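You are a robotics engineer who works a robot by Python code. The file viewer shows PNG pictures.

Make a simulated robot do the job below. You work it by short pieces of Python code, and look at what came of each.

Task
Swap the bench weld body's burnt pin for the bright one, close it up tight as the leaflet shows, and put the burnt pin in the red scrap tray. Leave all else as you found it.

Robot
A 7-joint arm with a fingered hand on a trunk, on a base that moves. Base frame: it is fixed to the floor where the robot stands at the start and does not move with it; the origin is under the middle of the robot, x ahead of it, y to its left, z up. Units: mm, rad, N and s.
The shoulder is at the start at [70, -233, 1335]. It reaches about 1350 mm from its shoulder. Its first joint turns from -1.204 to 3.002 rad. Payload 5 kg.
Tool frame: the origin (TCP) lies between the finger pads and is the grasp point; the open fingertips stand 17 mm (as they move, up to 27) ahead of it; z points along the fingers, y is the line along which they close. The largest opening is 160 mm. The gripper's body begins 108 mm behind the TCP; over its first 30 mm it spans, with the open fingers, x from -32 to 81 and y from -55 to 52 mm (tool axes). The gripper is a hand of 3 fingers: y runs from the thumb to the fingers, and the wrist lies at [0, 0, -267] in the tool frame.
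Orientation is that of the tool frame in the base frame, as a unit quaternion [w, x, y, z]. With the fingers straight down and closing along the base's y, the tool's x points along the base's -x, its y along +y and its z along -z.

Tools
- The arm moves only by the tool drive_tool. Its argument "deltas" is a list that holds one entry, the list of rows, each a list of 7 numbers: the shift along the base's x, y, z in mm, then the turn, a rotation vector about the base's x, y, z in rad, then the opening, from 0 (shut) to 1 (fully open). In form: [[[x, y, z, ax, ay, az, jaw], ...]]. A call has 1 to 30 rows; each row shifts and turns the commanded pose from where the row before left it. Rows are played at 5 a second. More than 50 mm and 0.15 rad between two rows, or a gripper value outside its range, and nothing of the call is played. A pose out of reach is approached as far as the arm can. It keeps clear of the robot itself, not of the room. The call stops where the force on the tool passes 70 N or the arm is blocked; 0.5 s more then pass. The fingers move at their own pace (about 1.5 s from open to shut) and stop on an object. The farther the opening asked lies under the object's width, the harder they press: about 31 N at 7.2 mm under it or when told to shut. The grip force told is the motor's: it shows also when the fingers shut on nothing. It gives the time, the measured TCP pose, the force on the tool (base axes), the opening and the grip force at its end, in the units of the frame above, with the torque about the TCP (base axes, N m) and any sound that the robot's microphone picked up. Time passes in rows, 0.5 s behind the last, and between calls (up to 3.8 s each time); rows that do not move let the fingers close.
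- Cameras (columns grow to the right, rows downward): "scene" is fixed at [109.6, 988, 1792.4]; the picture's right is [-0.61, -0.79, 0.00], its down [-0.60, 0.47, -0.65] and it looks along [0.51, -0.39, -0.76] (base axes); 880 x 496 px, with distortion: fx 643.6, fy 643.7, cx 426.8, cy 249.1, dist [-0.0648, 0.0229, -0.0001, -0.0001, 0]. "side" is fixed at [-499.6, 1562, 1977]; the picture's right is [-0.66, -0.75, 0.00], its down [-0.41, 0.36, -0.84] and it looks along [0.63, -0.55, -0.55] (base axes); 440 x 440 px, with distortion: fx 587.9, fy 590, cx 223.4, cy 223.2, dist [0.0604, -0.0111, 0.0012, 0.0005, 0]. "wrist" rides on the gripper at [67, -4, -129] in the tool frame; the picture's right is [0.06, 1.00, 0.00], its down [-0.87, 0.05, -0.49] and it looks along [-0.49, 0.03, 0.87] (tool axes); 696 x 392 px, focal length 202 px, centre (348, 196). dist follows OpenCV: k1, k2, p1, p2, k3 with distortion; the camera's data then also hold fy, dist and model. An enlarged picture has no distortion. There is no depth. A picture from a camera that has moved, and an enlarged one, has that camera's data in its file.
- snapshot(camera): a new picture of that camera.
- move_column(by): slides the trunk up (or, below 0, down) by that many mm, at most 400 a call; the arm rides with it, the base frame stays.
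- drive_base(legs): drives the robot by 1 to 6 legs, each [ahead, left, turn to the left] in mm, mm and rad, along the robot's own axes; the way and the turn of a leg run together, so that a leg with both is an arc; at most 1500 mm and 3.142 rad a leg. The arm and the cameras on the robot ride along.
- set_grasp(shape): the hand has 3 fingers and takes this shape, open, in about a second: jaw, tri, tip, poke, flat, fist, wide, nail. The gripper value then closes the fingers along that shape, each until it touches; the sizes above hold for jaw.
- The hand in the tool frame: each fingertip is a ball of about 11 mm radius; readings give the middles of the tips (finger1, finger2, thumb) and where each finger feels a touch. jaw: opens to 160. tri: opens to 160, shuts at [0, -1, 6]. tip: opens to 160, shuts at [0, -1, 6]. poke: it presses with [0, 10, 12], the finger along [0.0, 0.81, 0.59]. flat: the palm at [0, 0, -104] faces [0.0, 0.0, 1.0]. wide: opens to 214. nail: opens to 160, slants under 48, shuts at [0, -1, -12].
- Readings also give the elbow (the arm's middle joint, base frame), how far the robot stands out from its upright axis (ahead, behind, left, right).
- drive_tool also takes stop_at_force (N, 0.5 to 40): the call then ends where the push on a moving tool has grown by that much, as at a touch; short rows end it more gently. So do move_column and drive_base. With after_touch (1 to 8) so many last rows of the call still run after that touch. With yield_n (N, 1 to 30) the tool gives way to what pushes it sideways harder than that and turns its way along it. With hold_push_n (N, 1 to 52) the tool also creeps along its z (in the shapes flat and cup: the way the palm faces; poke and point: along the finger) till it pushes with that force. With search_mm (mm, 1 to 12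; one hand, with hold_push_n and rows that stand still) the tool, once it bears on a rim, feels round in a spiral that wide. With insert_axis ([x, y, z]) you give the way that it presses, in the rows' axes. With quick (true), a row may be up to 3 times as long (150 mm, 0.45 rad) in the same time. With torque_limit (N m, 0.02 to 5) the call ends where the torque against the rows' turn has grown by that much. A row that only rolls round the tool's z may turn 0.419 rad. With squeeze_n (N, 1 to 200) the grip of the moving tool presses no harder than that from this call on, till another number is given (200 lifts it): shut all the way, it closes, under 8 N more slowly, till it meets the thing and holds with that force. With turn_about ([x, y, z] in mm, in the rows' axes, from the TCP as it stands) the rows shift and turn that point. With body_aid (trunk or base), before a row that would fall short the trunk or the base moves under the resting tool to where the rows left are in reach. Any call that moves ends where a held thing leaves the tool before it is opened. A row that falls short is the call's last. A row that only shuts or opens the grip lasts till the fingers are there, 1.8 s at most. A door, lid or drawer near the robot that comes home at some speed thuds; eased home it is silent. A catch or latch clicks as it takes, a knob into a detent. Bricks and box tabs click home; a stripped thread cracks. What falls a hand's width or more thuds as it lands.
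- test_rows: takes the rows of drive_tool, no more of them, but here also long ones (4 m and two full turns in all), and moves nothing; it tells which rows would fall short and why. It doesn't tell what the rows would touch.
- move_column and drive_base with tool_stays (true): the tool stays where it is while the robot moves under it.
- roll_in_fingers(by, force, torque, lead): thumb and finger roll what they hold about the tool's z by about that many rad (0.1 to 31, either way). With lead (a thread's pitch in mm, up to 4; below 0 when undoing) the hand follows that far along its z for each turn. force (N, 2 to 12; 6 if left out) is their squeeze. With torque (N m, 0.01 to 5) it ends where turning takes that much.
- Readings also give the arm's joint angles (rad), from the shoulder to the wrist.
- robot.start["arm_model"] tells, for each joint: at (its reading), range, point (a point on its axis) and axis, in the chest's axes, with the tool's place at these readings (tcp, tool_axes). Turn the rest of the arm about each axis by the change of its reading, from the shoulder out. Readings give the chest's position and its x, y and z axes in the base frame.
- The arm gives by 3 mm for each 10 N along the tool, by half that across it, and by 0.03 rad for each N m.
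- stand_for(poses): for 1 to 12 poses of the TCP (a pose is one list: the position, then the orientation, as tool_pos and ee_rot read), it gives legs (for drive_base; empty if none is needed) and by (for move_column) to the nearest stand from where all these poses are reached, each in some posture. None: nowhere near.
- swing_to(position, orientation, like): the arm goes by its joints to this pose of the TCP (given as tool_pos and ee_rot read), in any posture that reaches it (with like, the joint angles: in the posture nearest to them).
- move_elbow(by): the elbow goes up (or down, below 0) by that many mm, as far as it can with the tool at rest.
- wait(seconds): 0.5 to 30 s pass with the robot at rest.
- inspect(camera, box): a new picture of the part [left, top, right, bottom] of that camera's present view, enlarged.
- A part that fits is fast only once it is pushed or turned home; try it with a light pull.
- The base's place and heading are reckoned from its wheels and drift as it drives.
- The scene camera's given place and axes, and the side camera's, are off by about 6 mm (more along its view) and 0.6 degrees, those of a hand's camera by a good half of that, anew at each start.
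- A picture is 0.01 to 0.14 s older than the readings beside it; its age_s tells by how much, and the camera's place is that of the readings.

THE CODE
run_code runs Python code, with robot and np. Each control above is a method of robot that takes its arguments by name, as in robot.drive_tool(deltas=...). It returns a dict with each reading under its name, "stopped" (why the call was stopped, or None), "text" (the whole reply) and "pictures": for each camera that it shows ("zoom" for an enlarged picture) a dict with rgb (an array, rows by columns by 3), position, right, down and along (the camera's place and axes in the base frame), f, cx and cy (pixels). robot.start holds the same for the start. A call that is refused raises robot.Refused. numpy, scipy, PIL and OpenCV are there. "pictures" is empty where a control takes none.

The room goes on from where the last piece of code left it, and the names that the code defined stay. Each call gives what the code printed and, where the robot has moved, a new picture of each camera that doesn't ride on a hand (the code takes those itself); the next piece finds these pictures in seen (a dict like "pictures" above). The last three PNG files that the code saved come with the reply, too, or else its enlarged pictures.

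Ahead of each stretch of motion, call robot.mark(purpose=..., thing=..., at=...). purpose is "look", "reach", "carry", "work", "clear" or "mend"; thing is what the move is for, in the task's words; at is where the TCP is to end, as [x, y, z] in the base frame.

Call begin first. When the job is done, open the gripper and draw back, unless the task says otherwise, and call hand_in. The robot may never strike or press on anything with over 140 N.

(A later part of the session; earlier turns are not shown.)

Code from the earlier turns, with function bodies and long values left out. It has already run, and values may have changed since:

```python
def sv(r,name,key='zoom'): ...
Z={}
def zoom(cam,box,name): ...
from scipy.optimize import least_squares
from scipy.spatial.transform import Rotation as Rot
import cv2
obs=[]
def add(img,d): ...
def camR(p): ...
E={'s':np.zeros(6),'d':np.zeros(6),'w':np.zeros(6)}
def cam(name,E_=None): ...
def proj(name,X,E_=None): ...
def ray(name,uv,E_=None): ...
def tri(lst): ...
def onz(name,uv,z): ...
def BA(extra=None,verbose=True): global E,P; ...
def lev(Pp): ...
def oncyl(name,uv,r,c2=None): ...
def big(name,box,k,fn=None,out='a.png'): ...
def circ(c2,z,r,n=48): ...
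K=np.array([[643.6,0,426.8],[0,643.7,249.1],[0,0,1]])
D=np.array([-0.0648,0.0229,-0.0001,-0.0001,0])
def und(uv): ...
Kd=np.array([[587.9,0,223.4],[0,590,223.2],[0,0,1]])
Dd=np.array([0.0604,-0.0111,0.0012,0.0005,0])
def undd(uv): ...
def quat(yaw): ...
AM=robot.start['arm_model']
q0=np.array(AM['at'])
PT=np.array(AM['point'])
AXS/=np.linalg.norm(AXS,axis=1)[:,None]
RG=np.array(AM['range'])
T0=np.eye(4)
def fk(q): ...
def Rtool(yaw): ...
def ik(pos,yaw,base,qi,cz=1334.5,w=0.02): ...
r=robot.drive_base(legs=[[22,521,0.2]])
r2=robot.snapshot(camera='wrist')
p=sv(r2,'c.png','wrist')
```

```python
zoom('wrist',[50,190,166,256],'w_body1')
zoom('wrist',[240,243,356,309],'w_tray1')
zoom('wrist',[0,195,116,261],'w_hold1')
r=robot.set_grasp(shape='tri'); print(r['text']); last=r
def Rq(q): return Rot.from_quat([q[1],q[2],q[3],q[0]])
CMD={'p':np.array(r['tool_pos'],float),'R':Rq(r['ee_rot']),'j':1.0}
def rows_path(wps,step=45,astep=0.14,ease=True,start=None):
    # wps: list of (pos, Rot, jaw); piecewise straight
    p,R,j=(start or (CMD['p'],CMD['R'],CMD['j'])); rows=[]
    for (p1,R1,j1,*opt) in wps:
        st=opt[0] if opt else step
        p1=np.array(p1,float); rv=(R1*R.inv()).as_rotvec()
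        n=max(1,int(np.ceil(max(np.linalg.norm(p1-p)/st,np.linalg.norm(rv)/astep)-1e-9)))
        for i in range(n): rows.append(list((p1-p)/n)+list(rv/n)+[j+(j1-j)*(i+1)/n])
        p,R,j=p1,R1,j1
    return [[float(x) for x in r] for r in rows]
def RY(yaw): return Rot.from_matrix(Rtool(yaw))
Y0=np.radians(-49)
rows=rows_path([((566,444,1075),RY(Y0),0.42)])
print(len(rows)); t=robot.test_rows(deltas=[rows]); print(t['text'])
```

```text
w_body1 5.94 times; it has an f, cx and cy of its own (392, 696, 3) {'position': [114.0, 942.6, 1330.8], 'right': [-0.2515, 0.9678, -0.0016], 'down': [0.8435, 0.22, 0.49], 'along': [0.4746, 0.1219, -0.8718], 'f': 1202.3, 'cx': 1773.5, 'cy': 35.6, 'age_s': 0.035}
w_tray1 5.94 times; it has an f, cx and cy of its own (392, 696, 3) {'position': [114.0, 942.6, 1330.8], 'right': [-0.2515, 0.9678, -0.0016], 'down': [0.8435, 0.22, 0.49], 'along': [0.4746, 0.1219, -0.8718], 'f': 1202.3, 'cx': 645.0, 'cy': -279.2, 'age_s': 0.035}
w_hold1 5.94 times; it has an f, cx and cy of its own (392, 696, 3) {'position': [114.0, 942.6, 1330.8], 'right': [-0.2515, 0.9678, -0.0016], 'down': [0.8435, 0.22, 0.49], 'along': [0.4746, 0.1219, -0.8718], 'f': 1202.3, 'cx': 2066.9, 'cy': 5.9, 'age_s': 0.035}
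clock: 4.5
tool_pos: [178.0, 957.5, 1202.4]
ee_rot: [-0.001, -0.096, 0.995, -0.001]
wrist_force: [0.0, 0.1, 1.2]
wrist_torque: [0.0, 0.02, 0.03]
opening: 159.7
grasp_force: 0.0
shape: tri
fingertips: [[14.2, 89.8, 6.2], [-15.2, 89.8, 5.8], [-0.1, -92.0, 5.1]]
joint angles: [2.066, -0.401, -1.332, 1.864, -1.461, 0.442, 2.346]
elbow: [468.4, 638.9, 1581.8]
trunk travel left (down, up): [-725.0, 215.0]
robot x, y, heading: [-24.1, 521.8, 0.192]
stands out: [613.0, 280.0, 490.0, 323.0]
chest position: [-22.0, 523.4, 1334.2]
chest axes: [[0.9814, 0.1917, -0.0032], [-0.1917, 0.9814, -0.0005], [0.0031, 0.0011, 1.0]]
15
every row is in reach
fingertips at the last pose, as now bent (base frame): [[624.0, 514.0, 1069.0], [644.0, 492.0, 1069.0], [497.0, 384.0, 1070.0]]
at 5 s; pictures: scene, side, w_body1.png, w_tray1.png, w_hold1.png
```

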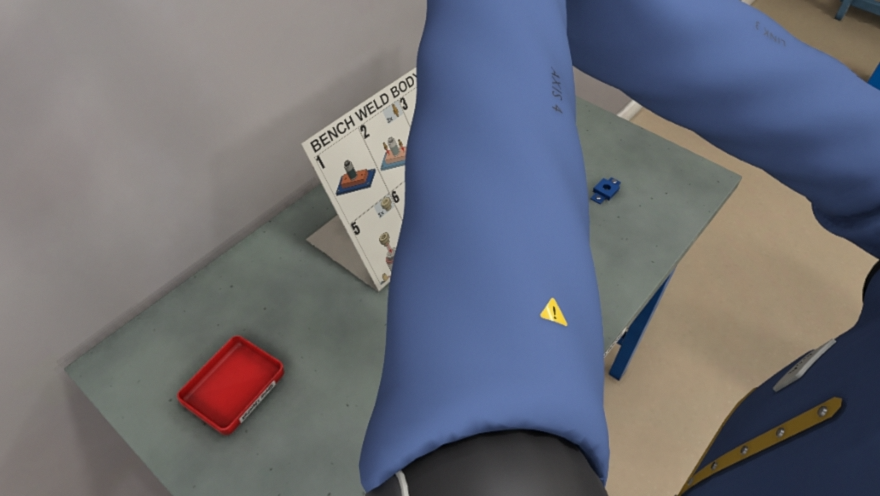

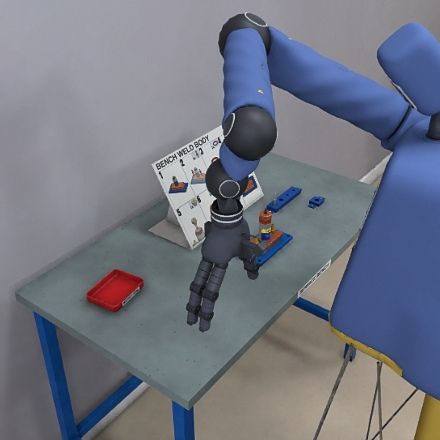

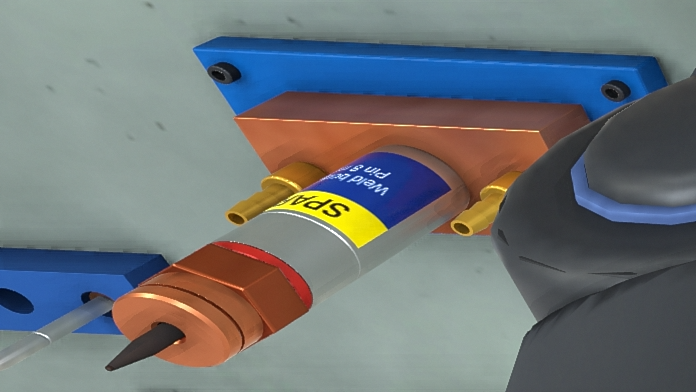

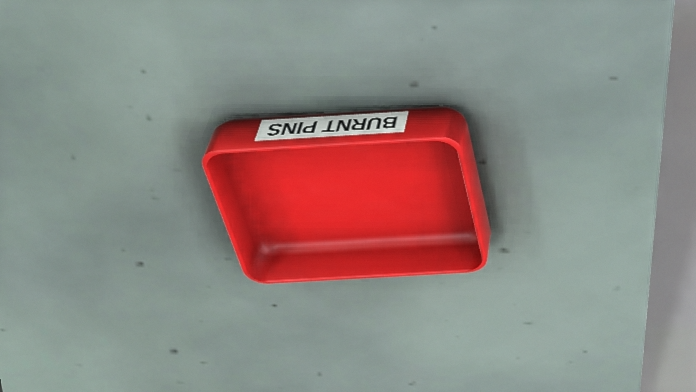

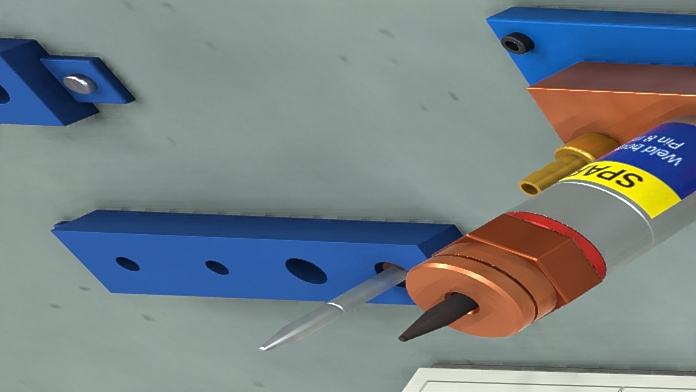

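```python
for k,uv in dict(tip=(107,368),C=(222,72),B=(615,90),n2=(236,217),n1=(463,228)).items(): print(k,(onz('w_body1',uv,P[k][2])-P[k]).round(1))
LOG=[]
def show(r):
    R=Rq(r['ee_rot']); M=R.as_matrix(); yaw=np.degrees(np.arctan2(-M[0,1],M[1,1]))
    print('t',r['clock'],'pos',r['tool_pos'],'yaw %.1f'%yaw,'zaxis',M[:,2].round(3),'F',r['wrist_force'],'T',r['wrist_torque'],'open',r['opening'],'grip',r['grasp_force'],'stopped',r['stopped'])
    print('  tips',r['fingertips'],'q',r['joint angles'])
    skip=('clock','tool_pos','ee_rot','wrist_force','wrist_torque','opening','grasp_force','shape','fingertips','joint angles','elbow','trunk travel','robot x','stands out','chest')
    ex=[l for l in r['text'].split('\n') if not l.startswith(skip)]
    if ex: print('  ',ex)
def drive(rows,**kw):
    global last
    r=robot.drive_tool(deltas=[rows],**kw); last=r; LOG.append(r)
    for w in rows:
        CMD['p']=CMD['p']+np.array(w[:3]); CMD['R']=Rot.from_rotvec(w[3:6])*CMD['R']; CMD['j']=w[6]
    show(r); return r
ax1=np.array([566.,444.])
rows=rows_path([((566,444,1075),RY(Y0),0.42)])
r=drive(rows)
r2=robot.snapshot(camera='wrist'); p=sv(r2,'c.png','wrist'); Z['w_full2']=p
```

```text
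tip [ 4.8 -4.2 -0. ]
C [ 3.7 -3.4  0. ]
B [ 3.9 -1.9  0. ]
n2 [ 4.2 -2.8  0. ]
n1 [ 4.9 -2.3  0. ]
t 8.7 pos [566.8, 441.2, 1074.7] yaw -48.9 zaxis [-0.003  0.003 -1.   ] F [-0.2, -0.6, 0.6] T [0.01, -0.02, -0.02] open 66.6 grip 0.1 stopped None
  tips [[14.5, 43.8, 6.3], [-15.2, 43.9, 5.5], [0.1, -45.3, 5.2]] q [2.157, 0.731, -2.054, 2.318, -1.23, 0.264, 2.576]
   ["joints allow a turn about the tool's z of: [0.349, -5.585]"]
at 9 s; pictures: scene, side, c.png
```

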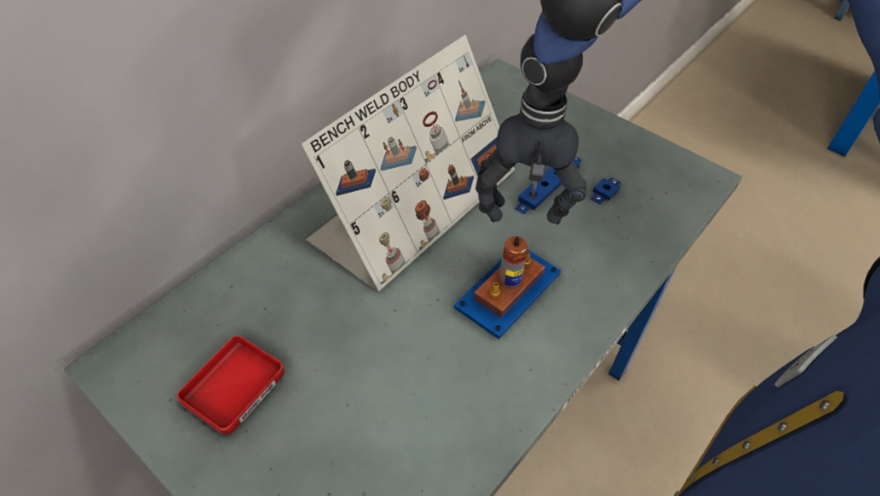

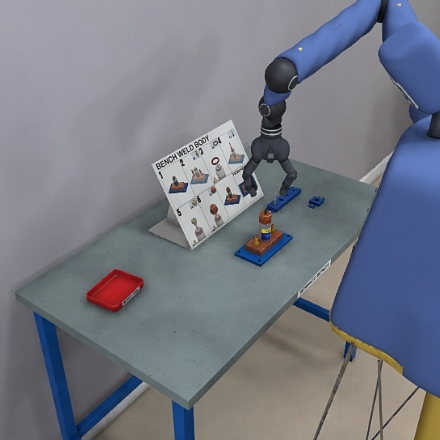

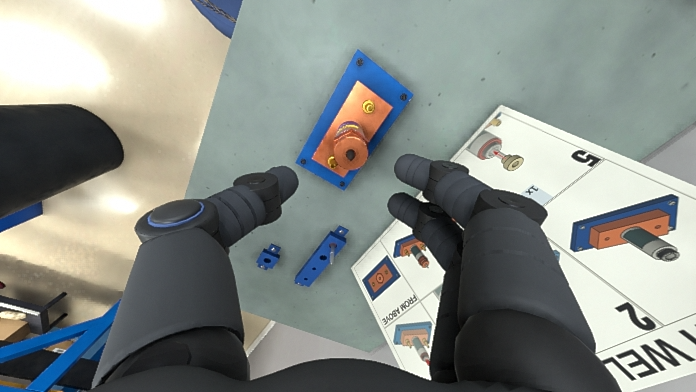

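```python
POSE={}
_zoom=zoom
def zoom(cam,box,name,q=True):
    r=robot.inspect(camera=cam,box=box); p=sv(r,name+'.png'); Z[name]=p; POSE[name]=(np.array(last['tool_pos']),Rq(last['ee_rot']),np.array(last['fingertips']))
    if not q: print(name,{k:(np.round(v,4).tolist()) for k,v in p.items() if k!='rgb'})
    return p
zoom('wrist',[292,128,408,194],'w_body2a',False)
zoom('wrist',[297,45,413,111],'w_body2b')
zoom('wrist',[245,222,361,288],'w_hold2')
```

```text
w_body2a {'position': [519.9, 488.7, 1205.6], 'right': [0.7128, 0.7014, -0.0002], 'down': [0.6124, -0.6224, 0.4875], 'along': [0.3417, -0.3477, -0.8732], 'f': 1202.3, 'cx': 336.1, 'cy': 403.9, 'age_s': 0.027}
at 9 s; pictures: w_body2a.png, w_body2b.png, w_hold2.png
```

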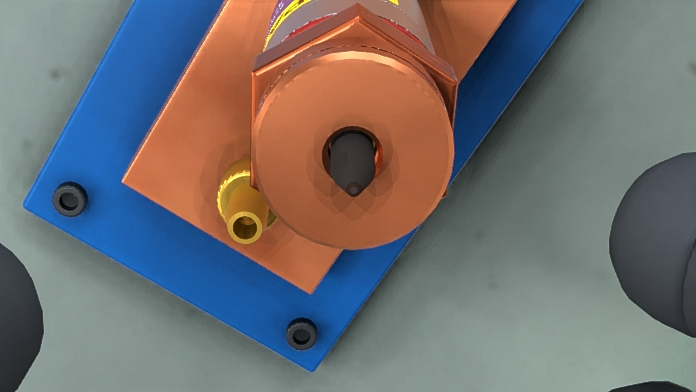

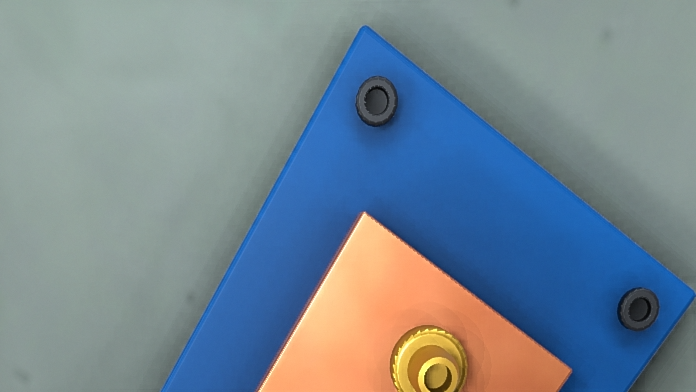

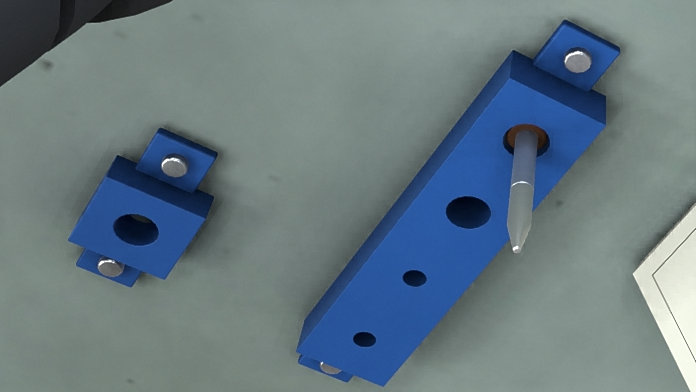

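```python
zoom('scene',[452,180,598,262],'s_hand2')
zoom('side',[232,160,306,234],'d_hand2')
zoom('wrist',[262,130,438,229],'w_hand2')
```

```text
at 9 s; pictures: s_hand2.png, d_hand2.png, w_hand2.png
```

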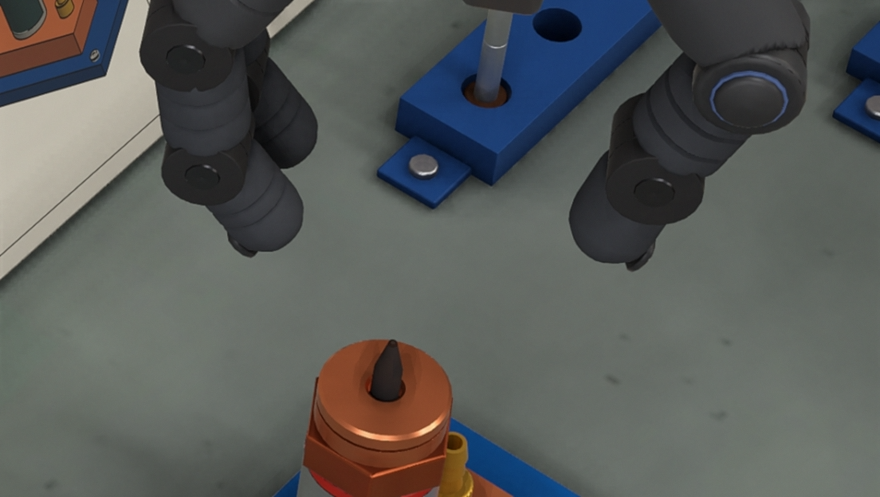

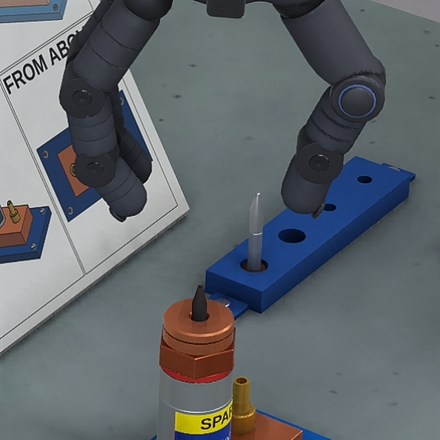

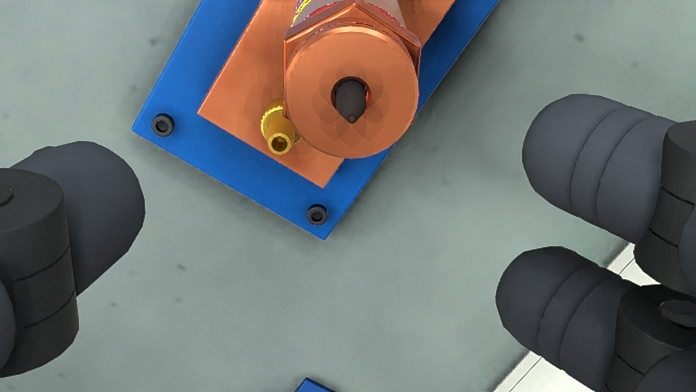

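```python
add('w_body1',dict(tip=(107,368),C=(222,72),B=(615,90),n2=(236,217),n1=(463,228),cC=(235,117),cB=(540,131),pC=(194,48)))
add('w_hold1',dict(btip=(262,348),h2=(306,271),h3=(217,268),h4=(127,264),r3=(78,83)))
add('w_body2a',dict(tip=(353,190),C=(69,199),n2=(244,227),cC=(123,181),pC=(24,205),D=(301,334),cD=(312,293),pD=(314,371),capc=(352,153)))
add('w_body2b',dict(B=(376,100),A=(639,308),n1=(439,376),cB=(364,212),cA=(572,371),pB=(365,25)))
add('w_hold2',dict(btip=(516,250),h1=(526,141),h2=(468,212),h3=(414,278),h4=(364,339),h5=(136,229),r1=(578,61),r3=(174,166),r4=(110,267)))
add('w_body0',dict(D=(182,237),pD=(165,250),capc=(362,338)))
add('s_cap0',dict(capc=(440,177),tip=(447,132)))
obs[:]=[o for o in obs if o[1]!='cD']
OLD={'w_body0','w_hold0'}
E['o']=np.zeros(3)
def cam(name,E_=None):
    E_=E_ or E; p=Z[name]; e=E_[name[0]]; R=camR(p)
    c=np.array(p['position'])+R.T@e[:3]; R=Rot.from_rotvec(e[3:]).as_matrix()@R
    if name[0] in 'sd' or name in OLD:
        o=E_['o']; Q=Rot.from_euler('z',o[2]).as_matrix(); pv=np.array([0,500,0.])
        c=Q@(c-pv)+pv+np.array([o[0],o[1],0]); R=R@Q.T
    return c,R,p
# silhouette points on the fingertip balls
def edge_pts(name,c,r,a0,a1,n=12,w=9):
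    from scipy.ndimage import map_coordinates,gaussian_filter
    g=gaussian_filter(np.asarray(Z[name]['rgb']).astype(float)[...,1],0.7); out=[]
    for a in np.radians(np.linspace(a0,a1,n)):
        t=np.arange(r-w,r+w,0.25); x=c[0]+t*np.cos(a); y=c[1]+t*np.sin(a)
        v=map_coordinates(g,[y-0.5,x-0.5],order=1); i=np.argmax(np.gradient(v)); out.append((x[i],y[i]))
    return np.array(out)
SIL=[('w_hand2',0,edge_pts('w_hand2',(583,152),59,130,270)),('w_hand2',1,edge_pts('w_hand2',(553,301),55,135,275)),('w_hand2',2,edge_pts('w_hand2',(83,203),62,-85,50)),
('s_hand2',0,edge_pts('s_hand2',(265,213),38,-25,95,w=6)),('s_hand2',2,edge_pts('s_hand2',(612,220),42,85,200,w=6)),('s_hand2',1,edge_pts('s_hand2',(280,130),37,-25,80,w=6))]
def ballw(name,i):
    p,R,t=POSE[name]; return p+R.apply(t[i])
def BA(verbose=True):
    global E,P,RB
    names=sorted({o[1] for o in obs})
    X0=np.array([P[n] if n in P else tri([(o[0],o[2]) for o in obs if o[1]==n]) for n in names])
    def un(x): return {'s':x[:6],'d':x[6:12],'w':x[12:18],'o':x[18:21]}, dict(zip(names,x[23:].reshape(-1,3))),x[21:23]
    sg=np.array([4,4,7,.007,.007,.007]*2+[2.2,2.2,3.5,.004,.004,.004]+[6,6,.01])
    def f(x):
        E_,Pp,rb=un(x); r=[x[:21]/sg,(rb-[11,12])/1.0]
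        for im,k,uv in obs: r.append((proj(im,Pp[k],E_)-uv)/(1.5 if im[0]=='w' else 1.0))
        r.append(lev(Pp))
        for im,i,pts in SIL:
            B=ballw(im,i)
            for uv in pts:
                c,d=ray(im,uv,E_); r.append([(np.linalg.norm(np.cross(B-c,d))-rb[int(i==2)])/0.8])
        return np.concatenate(r)
    s=least_squares(f,np.concatenate([E['s'],E['d'],E['w'],E['o'],[11,12],X0.ravel()]),x_scale='jac',loss='soft_l1',f_scale=2)
    E,P,RB=un(s.x)
    if verbose:
        np.set_printoptions(suppress=True)
        print('rms',np.sqrt(np.mean(s.fun[23:]**2)),{k:np.round(v,4) for k,v in E.items()},RB)
        C=np.linalg.inv(s.jac.T@s.jac); sd=np.sqrt(np.diag(C))[23:].reshape(-1,3)
        for n,q in zip(names,sd): print(n,np.round(P[n],1),np.round(q,1))
        for im,k,uv in obs:
            e=proj(im,P[k])-uv
            if np.linalg.norm(e)>3: print('big',im,k,e.round(1))
        for im,i,pts in SIL:
            B=ballw(im,i); print(im,i,np.round([np.linalg.norm(np.cross(B-ray(im,uv)[0],ray(im,uv)[1])) for uv in pts],1))
    return s
s=BA()
```

```text
rms 0.3829894054886215 {'s': array([-1.3917, -3.2668, -1.5997,  0.001 , -0.0022,  0.0055]), 'd': array([ 0.5478,  2.9886, -8.8729,  0.0039, -0.002 , -0.0045]), 'w': array([ 1.9215, -0.1623,  4.7044,  0.0002, -0.0002, -0.003 ]), 'o': array([ 3.5295, -1.2813, -0.0032])} [10.4804465  11.35684858]
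A [593.8 533.1 874.1] [0.7 0.5 1. ]
B [517.2 517.7 874. ] [0.6 0.4 1. ]
C [550.  352.8 874. ] [0.5 0.5 1.1]
D [626.5 368.1 873.9] [0.9 0.8 1.9]
btip [712.7 249.  925.3] [0.9 1.1 1.3]
cA [588.9 511.3 893.1] [0.6 0.5 1. ]
cB [530.5 499.9 893. ] [0.6 0.4 1. ]
cC [555.5 374.6 893.1] [0.5 0.5 1. ]
capc [571.7 443.1 988.8] [0.5 0.5 1. ]
h1 [712.1 250.  876. ] [0.9 1.  1.3]
h2 [720.6 208.5 875.9] [0.9 1.1 1.3]
h3 [728.7 167.3 876. ] [0.9 1.1 1.3]
h4 [736.9 126.  876. ] [0.9 1.2 1.3]
h5 [638.5 108.5 871.1] [0.9 1.4 1.6]
n1 [562.9 488.4 923.7] [0.6 0.4 1. ]
n2 [580.7 397.5 923.7] [0.6 0.5 1. ]
pA [601.4 546.4 869.6] [0.8 0.6 1.1]
pB [505.  526.2 869.6] [0.6 0.4 1.1]
pC [542.1 340.4 869.7] [0.5 0.6 1.1]
pD [639.9 359.7 868.9] [1.  0.8 1.9]
r1 [706.2 283.  865.6] [0.9 0.9 1.3]
r2 [744.3  92.  865.6] [1.  1.3 1.3]
r3 [632.2 140.4 865.6] [0.7 1.1 1.3]
r4 [644.9  77.7 865.6] [0.7 1.2 1.3]
tip [ 571.9  442.9 1007.7] [0.5 0.4 0.9]
w_hand2 0 [10.  10.1 10.  10.2 10.3 10.3 10.3 10.5 10.6 10.5 10.7 10.5]
w_hand2 1 [10.4 10.6 10.5 10.5 10.7 10.5 10.5 10.5 10.6 10.2 10.2 10.3]
w_hand2 2 [11.5 11.4 11.2 11.2 11.2 11.2 11.1 11.3 11.5 11.4 11.4 11.8]
s_hand2 0 [10.3 10.5 10.6 10.4 10.7 10.6 10.5 10.4 10.5 10.6 10.4 10.3]
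s_hand2 2 [11.5 11.3 11.4 11.5 11.4 11.4 11.2 11.1 11.1 11.4 11.5 11.3]
s_hand2 1 [10.4 10.6 10.6 10.5 10.6 10.7 10.7 10.6 10.6 10.6 10.6 10.7]
at 9 s; pictures: none, as the robot has not moved
```

```python
def sync():
    CMD['p']=np.array(last['tool_pos'],float); CMD['R']=Rq(last['ee_rot'])
ax=np.array([571.8,443.0])
# hex corner direction from the wrist picture
for uv in [(358,16),(254,72),(457,80)]:
    X=onz('w_body2a',uv,976.2); print(np.hypot(*(X[:2]-ax)).round(2),np.degrees(np.arctan2(*(X[:2]-ax)[::-1])).round(1))
sync()
robot.mark(purpose='reach',thing='copper cap of the weld body',at=[571.8,443,976.5])
rows=rows_path([((ax[0],ax[1],1030),RY(Y0),0.38),((ax[0],ax[1],990),RY(Y0),0.33,25),((ax[0],ax[1],976.5),RY(Y0),0.32,14)])
r=drive(rows)
zoom('wrist',[282,150,418,227],'w_cap3')
zoom('side',[228,185,302,259],'d_cap3')
zoom('scene',[443,205,589,287],'s_cap3')
```

```text
21.83 131.5
21.58 -168.5
22.18 71.8
t 10.2 pos [569.8, 444.3, 977.3] yaw -49.0 zaxis [ 0.001 -0.003 -1.   ] F [-0.3, -0.1, -0.4] T [0.02, -0.02, 0.02] open 49.4 grip 0.1 stopped None
  tips [[15.6, 35.9, 7.6], [-15.0, 36.3, 7.3], [0.3, -37.0, 4.7]] q [2.004, 0.698, -2.126, 2.295, -1.166, 0.072, 2.569]
   ["joints allow a turn about the tool's z of: [0.349, -5.585]"]
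at 10 s; pictures: scene, side, w_cap3.png, d_cap3.png, s_cap3.png
```

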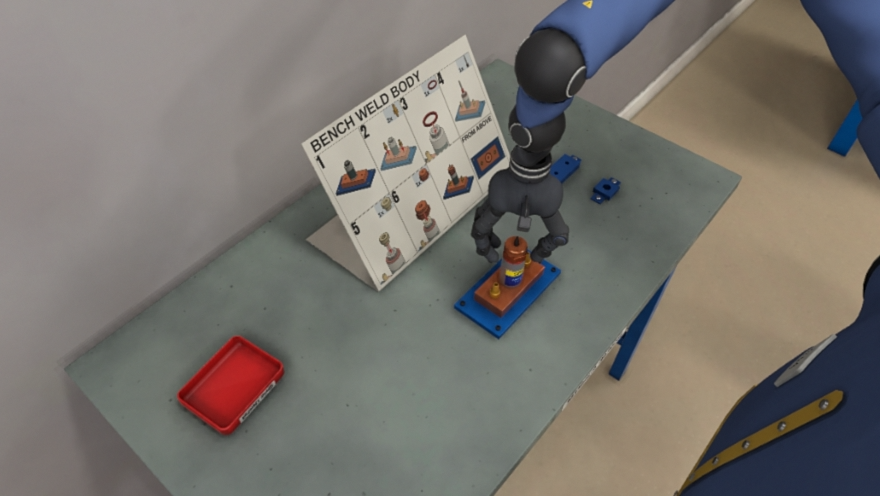

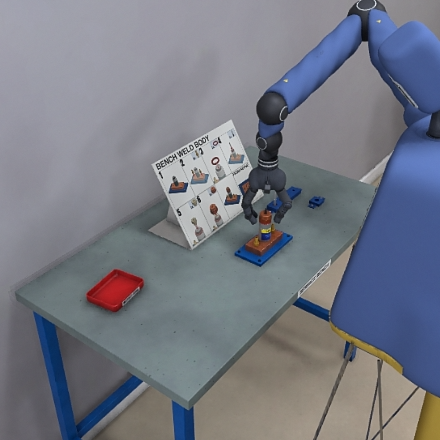

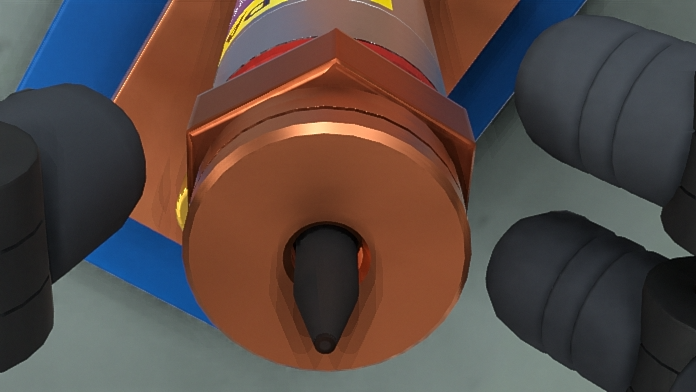

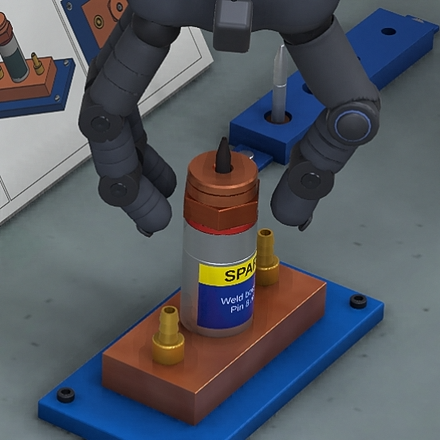

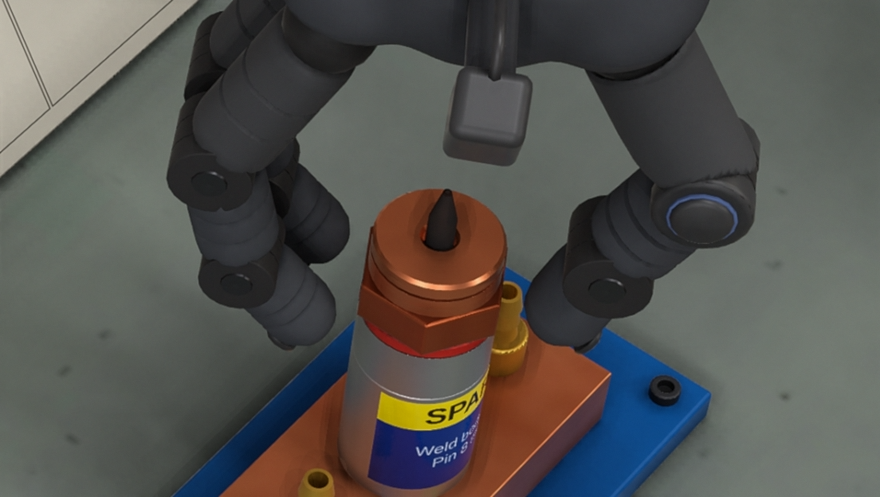

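```python
def totool(name,X):
    p,R,_=POSE[name]; return R.inv().apply(np.asarray(X)-p)
for k,uv in dict(capc=(326.5,256),tip=(324,343)).items():
    X=onz('w_cap3',uv,P[k][2]); print(k,X.round(2),totool('w_cap3',X).round(2))
def hexp(c2,z,r,a0,n=10):
    v=np.array([[c2[0]+r*np.cos(a0+i*np.pi/3),c2[1]+r*np.sin(a0+i*np.pi/3),z] for i in range(7)])
    return np.concatenate([np.linspace(v[i],v[i+1],n,endpoint=False) for i in range(6)])
ov=[(circ(ax,988.8,17.5),(0,255,0)),(circ(ax,988.8,5.3),(0,255,0)),(hexp(ax,976.2,21.6,np.radians(131.5)),(0,255,255)),(hexp(ax,962.9,21.6,np.radians(131.5)),(255,255,0))]
big('w_cap3',[150,0,520,392],2.5,ov,'a.png')
big('s_cap3',[330,170,560,400],4,ov,'b.png');
```

```text
capc [570.93 443.39 988.8 ] [ -1.46   0.24 -11.49]
tip [ 570.81  443.39 1007.73] [ -1.43   0.14 -30.42]
at 10 s; pictures: a.png, b.png
```

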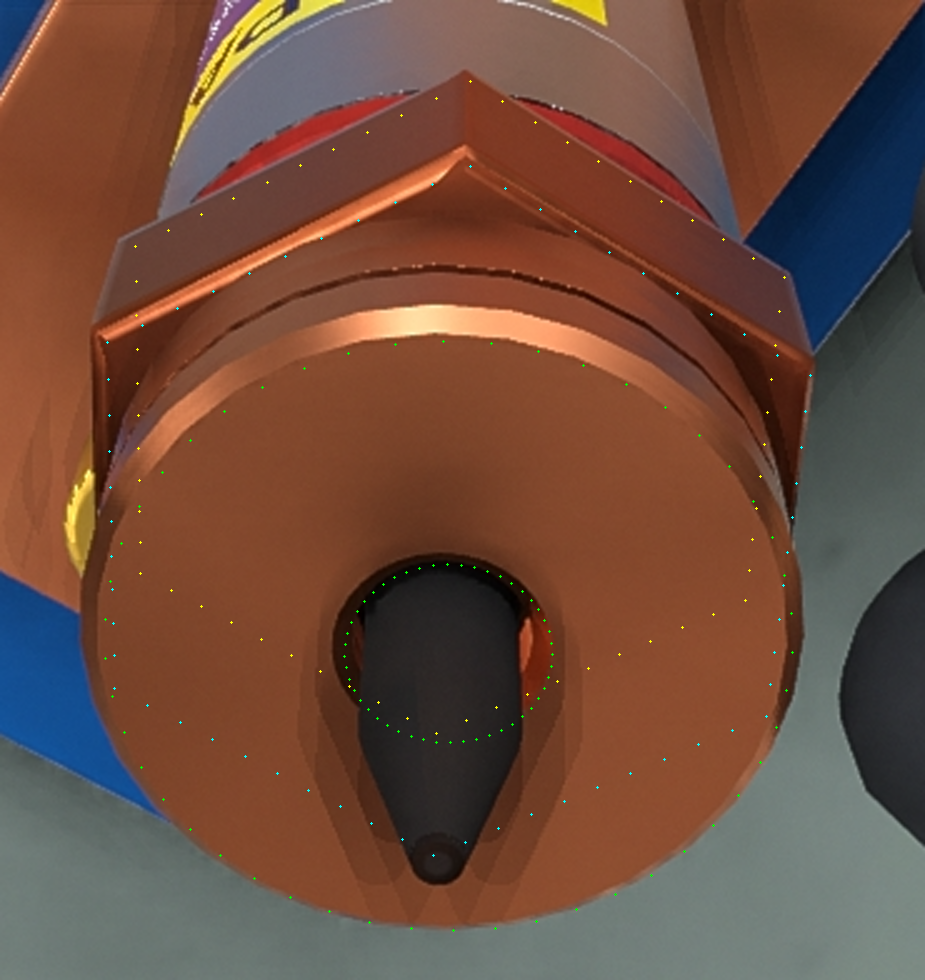

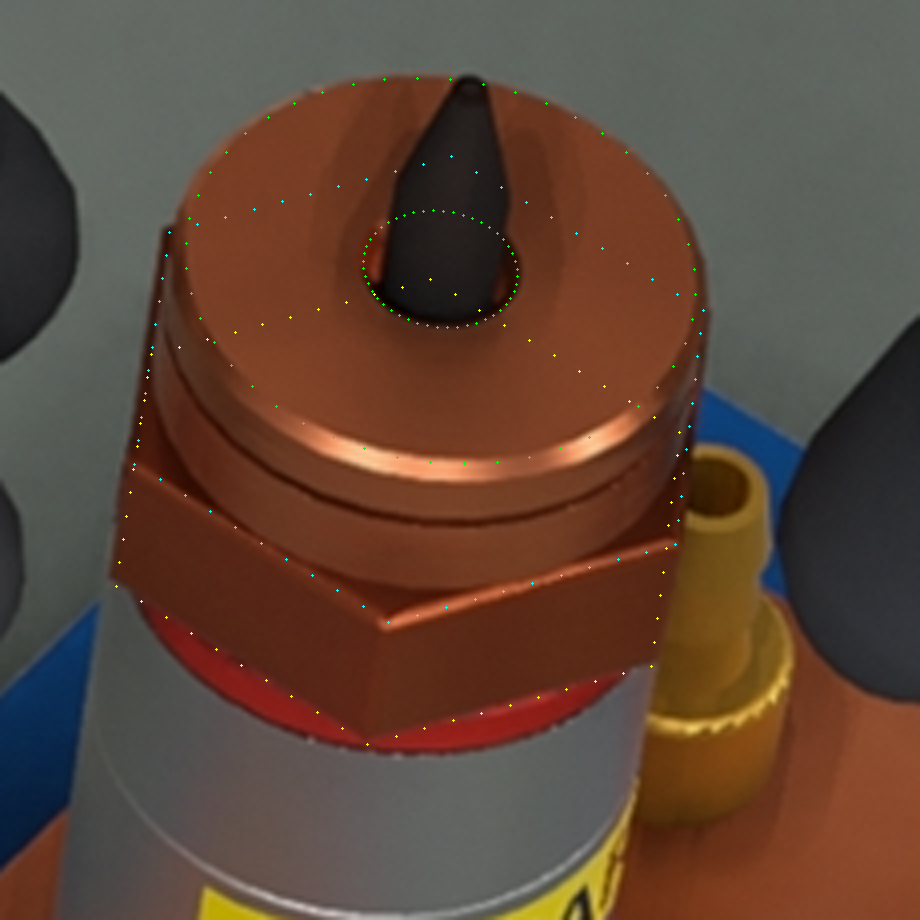

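```python
ax=np.array([571.3,443.3])
sync()
d=ax-CMD['p'][:2]
r=drive([[d[0],d[1],0,0,0,0,0.26],[0,0,0,0,0,0,0.0]])
print(r['text'])
```

```text
t 11.9 pos [572.3, 443.1, 975.5] yaw -49.0 zaxis [ 0.004 -0.002 -1.   ] F [-2.1, -1.4, -0.2] T [0.03, -0.01, 0.03] open 32.6 grip 29.8 stopped None
  tips [[15.1, 24.6, 5.6], [-14.8, 26.0, 5.6], [0.1, -27.8, 4.3]] q [2.004, 0.7, -2.126, 2.292, -1.166, 0.07, 2.562]
   ['touch: [[10.5, 18.2, 6.2], [-10.9, 18.9, 5.8], [0.3, -18.8, 3.6]]', "joints allow a turn about the tool's z of: [0.349, -5.585]"]
clock: 11.9
tool_pos: [572.3, 443.1, 975.5]
ee_rot: [0.002, 0.415, 0.91, 0.0]
wrist_force: [-2.1, -1.4, -0.2]
wrist_torque: [0.03, -0.01, 0.03]
opening: 32.6
grasp_force: 29.8
shape: tri
fingertips: [[15.1, 24.6, 5.6], [-14.8, 26.0, 5.6], [0.1, -27.8, 4.3]]
touch: [[10.5, 18.2, 6.2], [-10.9, 18.9, 5.8], [0.3, -18.8, 3.6]]
joint angles: [2.004, 0.7, -2.126, 2.292, -1.166, 0.07, 2.562]
elbow: [560.5, 55.1, 1505.6]
joints allow a turn about the tool's z of: [0.349, -5.585]
trunk travel left (down, up): [-725.0, 215.0]
robot x, y, heading: [-24.1, 521.8, 0.192]
stands out: [650.0, 280.0, 280.0, 672.0]
chest position: [-20.5, 517.6, 1335.3]
chest axes: [[0.9814, 0.1917, -0.004], [-0.1917, 0.9814, 0.0039], [0.0047, -0.0031, 1.0]]
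at 12 s; pictures: scene, side
```

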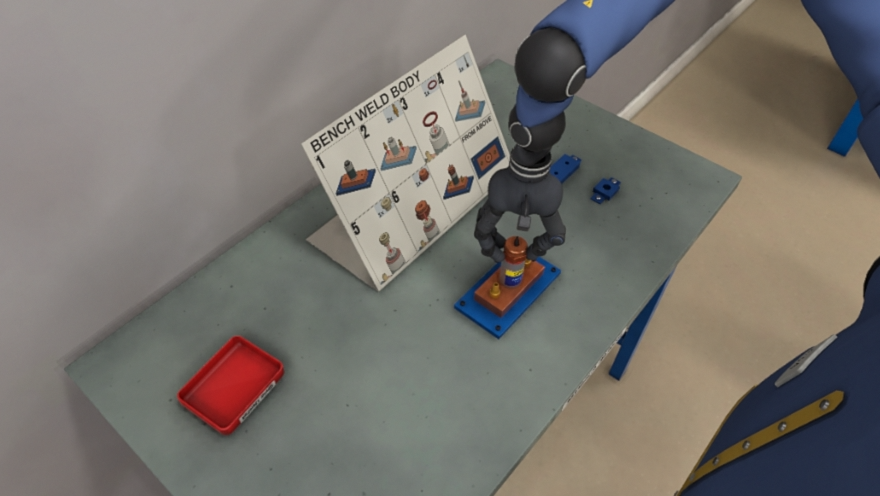

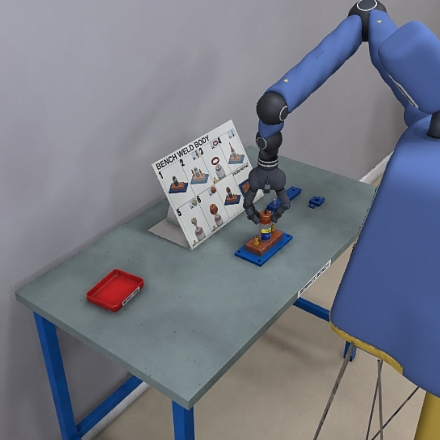

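```python
zoom('wrist',[282,150,418,227],'w_cap4')
robot.mark(purpose='work',thing='copper cap: unscrew',at=[571.5,443.2,977])
for a in (0.05,0.07,0.1):
    r=drive([[0,0,0,0,0,a,0]])
    if abs(r['wrist_torque'][2])>1.2: break
zoom('wrist',[282,150,418,227],'w_cap5')
zoom('scene',[443,205,589,287],'s_cap5')
```

```text
t 12.4 pos [572.2, 443.1, 975.4] yaw -46.7 zaxis [ 0.004 -0.002 -1.   ] F [-1.8, -2.3, -0.5] T [-0.02, -0.04, -0.12] open 32.6 grip 30.6 stopped None
  tips [[15.1, 24.6, 5.6], [-14.8, 26.0, 5.6], [0.1, -27.8, 4.3]] q [2.004, 0.7, -2.126, 2.292, -1.166, 0.07, 2.522]
   ['touch: [[9.5, 18.8, 6.6], [-11.3, 19.0, 6.4], [-0.1, -18.8, 3.6]]', "joints allow a turn about the tool's z of: [0.524, -5.411]"]
t 12.9 pos [572.1, 443.0, 975.5] yaw -42.6 zaxis [ 0.001  0.004 -1.   ] F [-2.7, 0.1, 0.0] T [0.02, -0.05, -0.17] open 32.6 grip 31.4 stopped None
  tips [[15.1, 24.6, 5.6], [-14.8, 26.0, 5.6], [0.1, -27.8, 4.3]] q [2.002, 0.705, -2.124, 2.292, -1.164, 0.07, 2.447]
   ['touch: [[10.3, 19.3, 6.5], [-11.8, 19.3, 5.5], [-0.1, -18.3, 3.7]]', "joints allow a turn about the tool's z of: [0.524, -5.411]"]
t 13.4 pos [572.2, 443.1, 975.6] yaw -36.5 zaxis [ 0.003  0.001 -1.   ] F [-4.8, -2.2, -0.1] T [0.03, 0.01, -0.04] open 32.6 grip 30.8 stopped None
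  tips [[15.1, 24.6, 5.6], [-14.8, 26.0, 5.6], [0.1, -27.8, 4.3]] q [2.009, 0.698, -2.136, 2.292, -1.155, 0.07, 2.342]
   ['touch: [[11.2, 19.0, 5.5], [-12.0, 18.8, 5.8], [0.1, -20.4, 4.3]]', "joints allow a turn about the tool's z of: [0.698, -5.236]"]
at 13 s; pictures: scene, side, w_cap4.png, w_cap5.png, s_cap5.png
```

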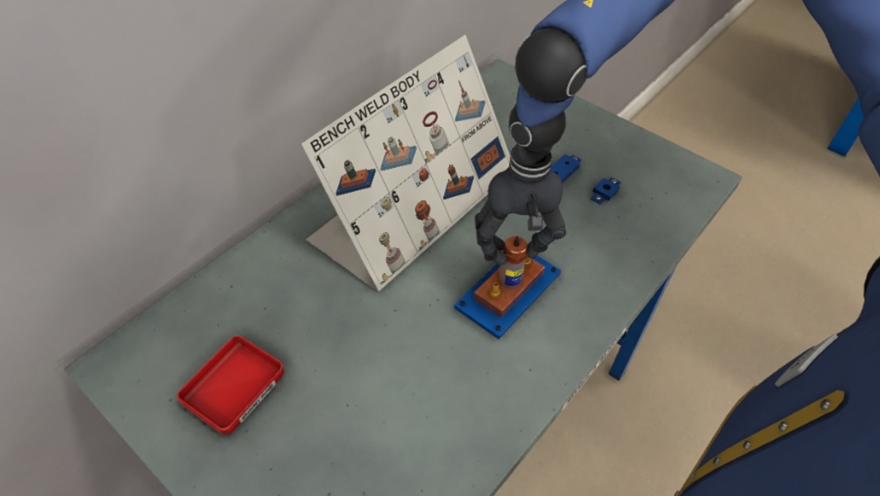

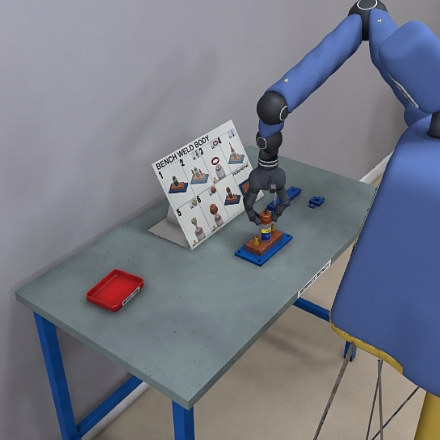

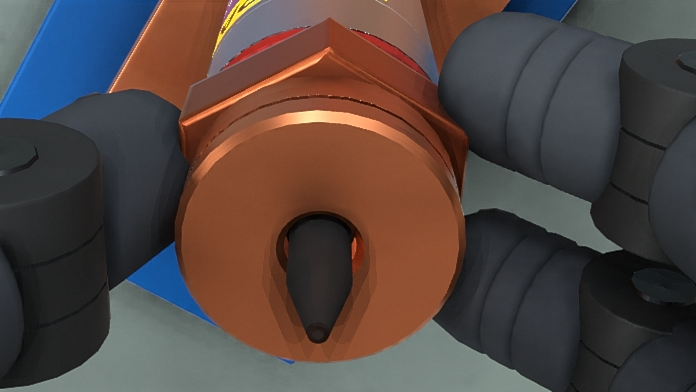

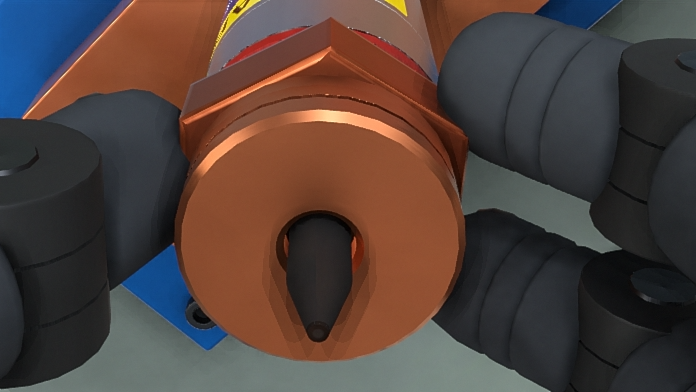

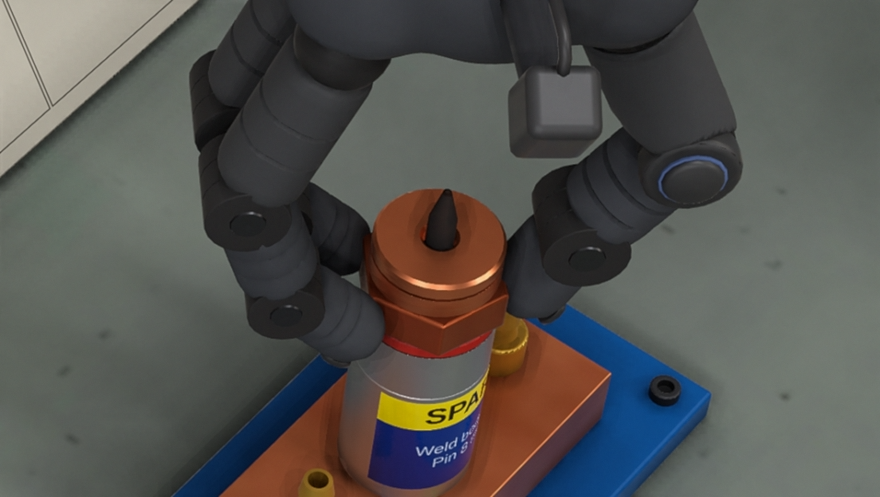

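```python
TURN=0.22
n=9;a=(np.pi-0.22)/n
try:
    r=drive([[-0.5/n,-0.25/n,0.7/n,0,0,a,0]]*n)
    TURN=np.pi
    zoom('wrist',[282,150,418,227],'w_cap6')
    zoom('scene',[443,205,589,287],'s_cap6')
    zoom('side',[228,185,302,259],'d_cap6')
except robot.Refused as e: print('refused',e)
```

```text
t 15.7 pos [571.3, 443.7, 976.6] yaw 130.7 zaxis [-0.004  0.002 -1.   ] F [1.4, -7.4, -1.1] T [-0.09, 0.06, -0.02] open 32.8 grip 31.4 stopped None
  tips [[15.1, 24.6, 5.6], [-14.8, 26.0, 5.6], [-0.2, -27.0, 4.0]] q [2.042, 0.686, -2.176, 2.29, -1.119, 0.086, -0.578]
   ['touch: [[10.3, 20.3, 5.9], [-13.0, 18.9, 5.9], [-0.4, -19.2, 4.1]]', "joints allow a turn about the tool's z of: [3.491, -2.443]"]
at 16 s; pictures: scene, side, w_cap6.png, s_cap6.png, d_cap6.png
```

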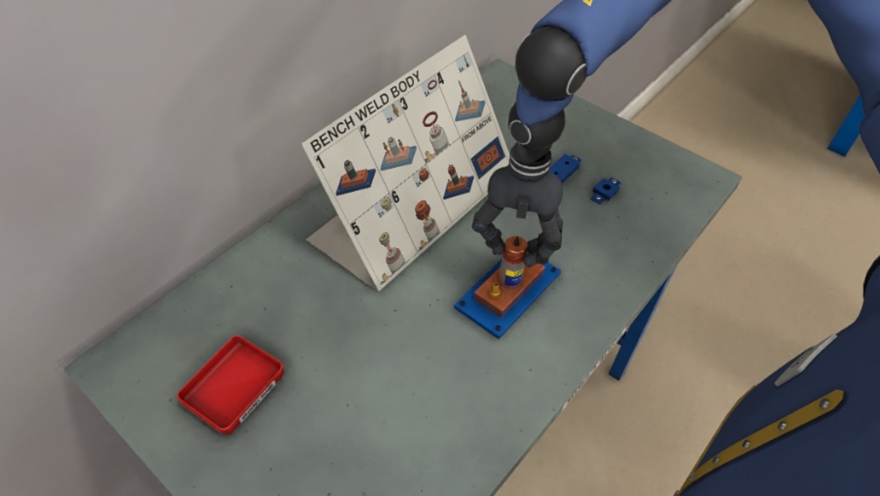

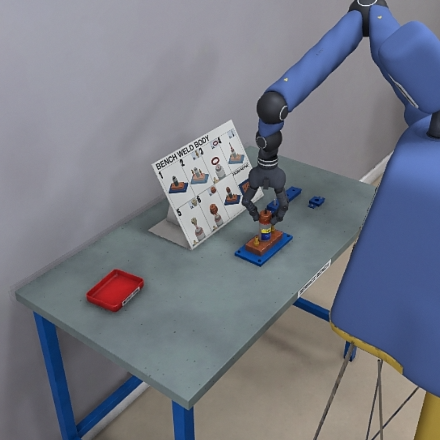

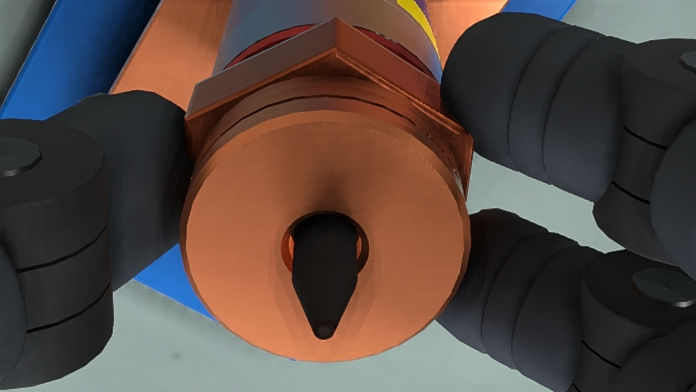

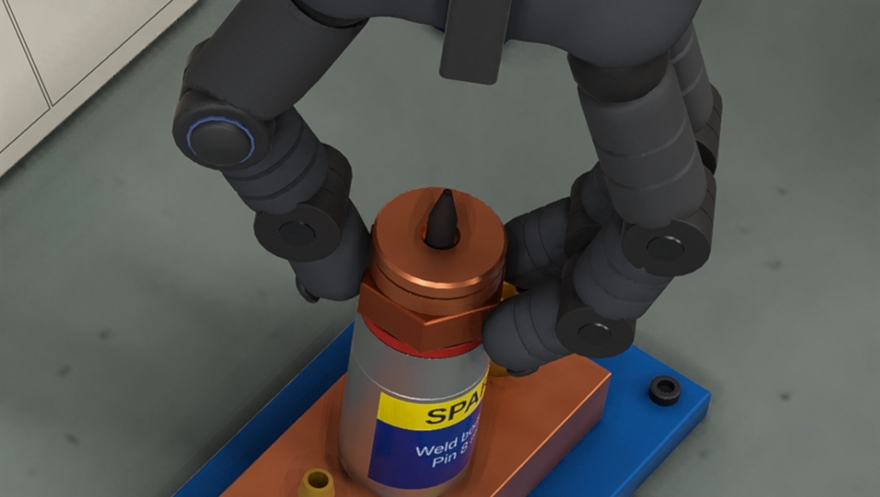

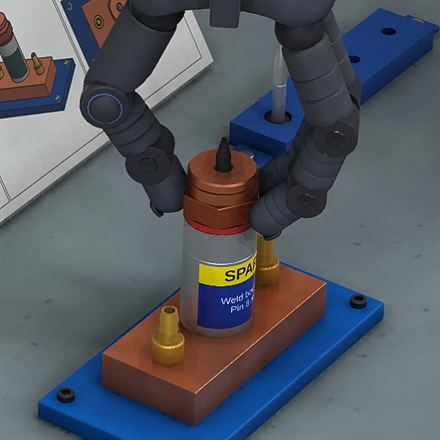

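```python
def shift(a,b,box,m=25):
    A=np.asarray(Z[a]['rgb']).astype('float32');B=np.asarray(Z[b]['rgb']).astype('float32')
    k=4;T=cv2.resize(A[box[1]:box[3],box[0]:box[2]],None,fx=k,fy=k,interpolation=cv2.INTER_CUBIC);S=cv2.resize(B[box[1]-m:box[3]+m,box[0]-m:box[2]+m],None,fx=k,fy=k,interpolation=cv2.INTER_CUBIC)
    R=cv2.matchTemplate(S,T,cv2.TM_CCOEFF_NORMED);_,v,_,l=cv2.minMaxLoc(R);return np.array(l)/k-m,v
def caprise(n):
    s,v=shift('s_cap3',n,(405,262,475,312)); J=proj('s_cap3',[*ax,989.8])-proj('s_cap3',[*ax,988.8]); return round(float(s@J/(J@J)),2),s,round(v,2)
print(caprise('s_cap6'))
n=6;a=2.094/n
r=drive([[0.1/n,-0.5/n,0.45/n,0,0,a,0]]*n);TURN+=2.094
zoom('wrist',[282,150,418,227],'w_cap7')
zoom('scene',[443,205,589,287],'s_cap7')
print(caprise('s_cap7'))
```

```text
(0.74, array([ 0.25, -1.75]), 0.97)
t 17.3 pos [570.7, 444.0, 977.3] yaw -109.0 zaxis [ 0.    -0.007 -1.   ] F [0.1, -2.1, -0.9] T [0.0, -0.04, -0.06] open 32.2 grip 31.2 stopped None
  tips [[15.1, 24.6, 5.6], [-14.8, 26.0, 5.6], [-0.2, -27.0, 4.0]] q [2.096, 0.648, -2.248, 2.295, -1.063, 0.094, -2.66]
   ['touch: [[10.2, 20.3, 5.9], [-12.3, 19.6, 5.7], [0.0, -19.0, 4.1]]', "joints allow a turn about the tool's z of: [5.585, -0.349]"]
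(1.38, array([-3.75, -4.  ]), 0.72)
at 17 s; pictures: scene, side, w_cap7.png, s_cap7.png
```

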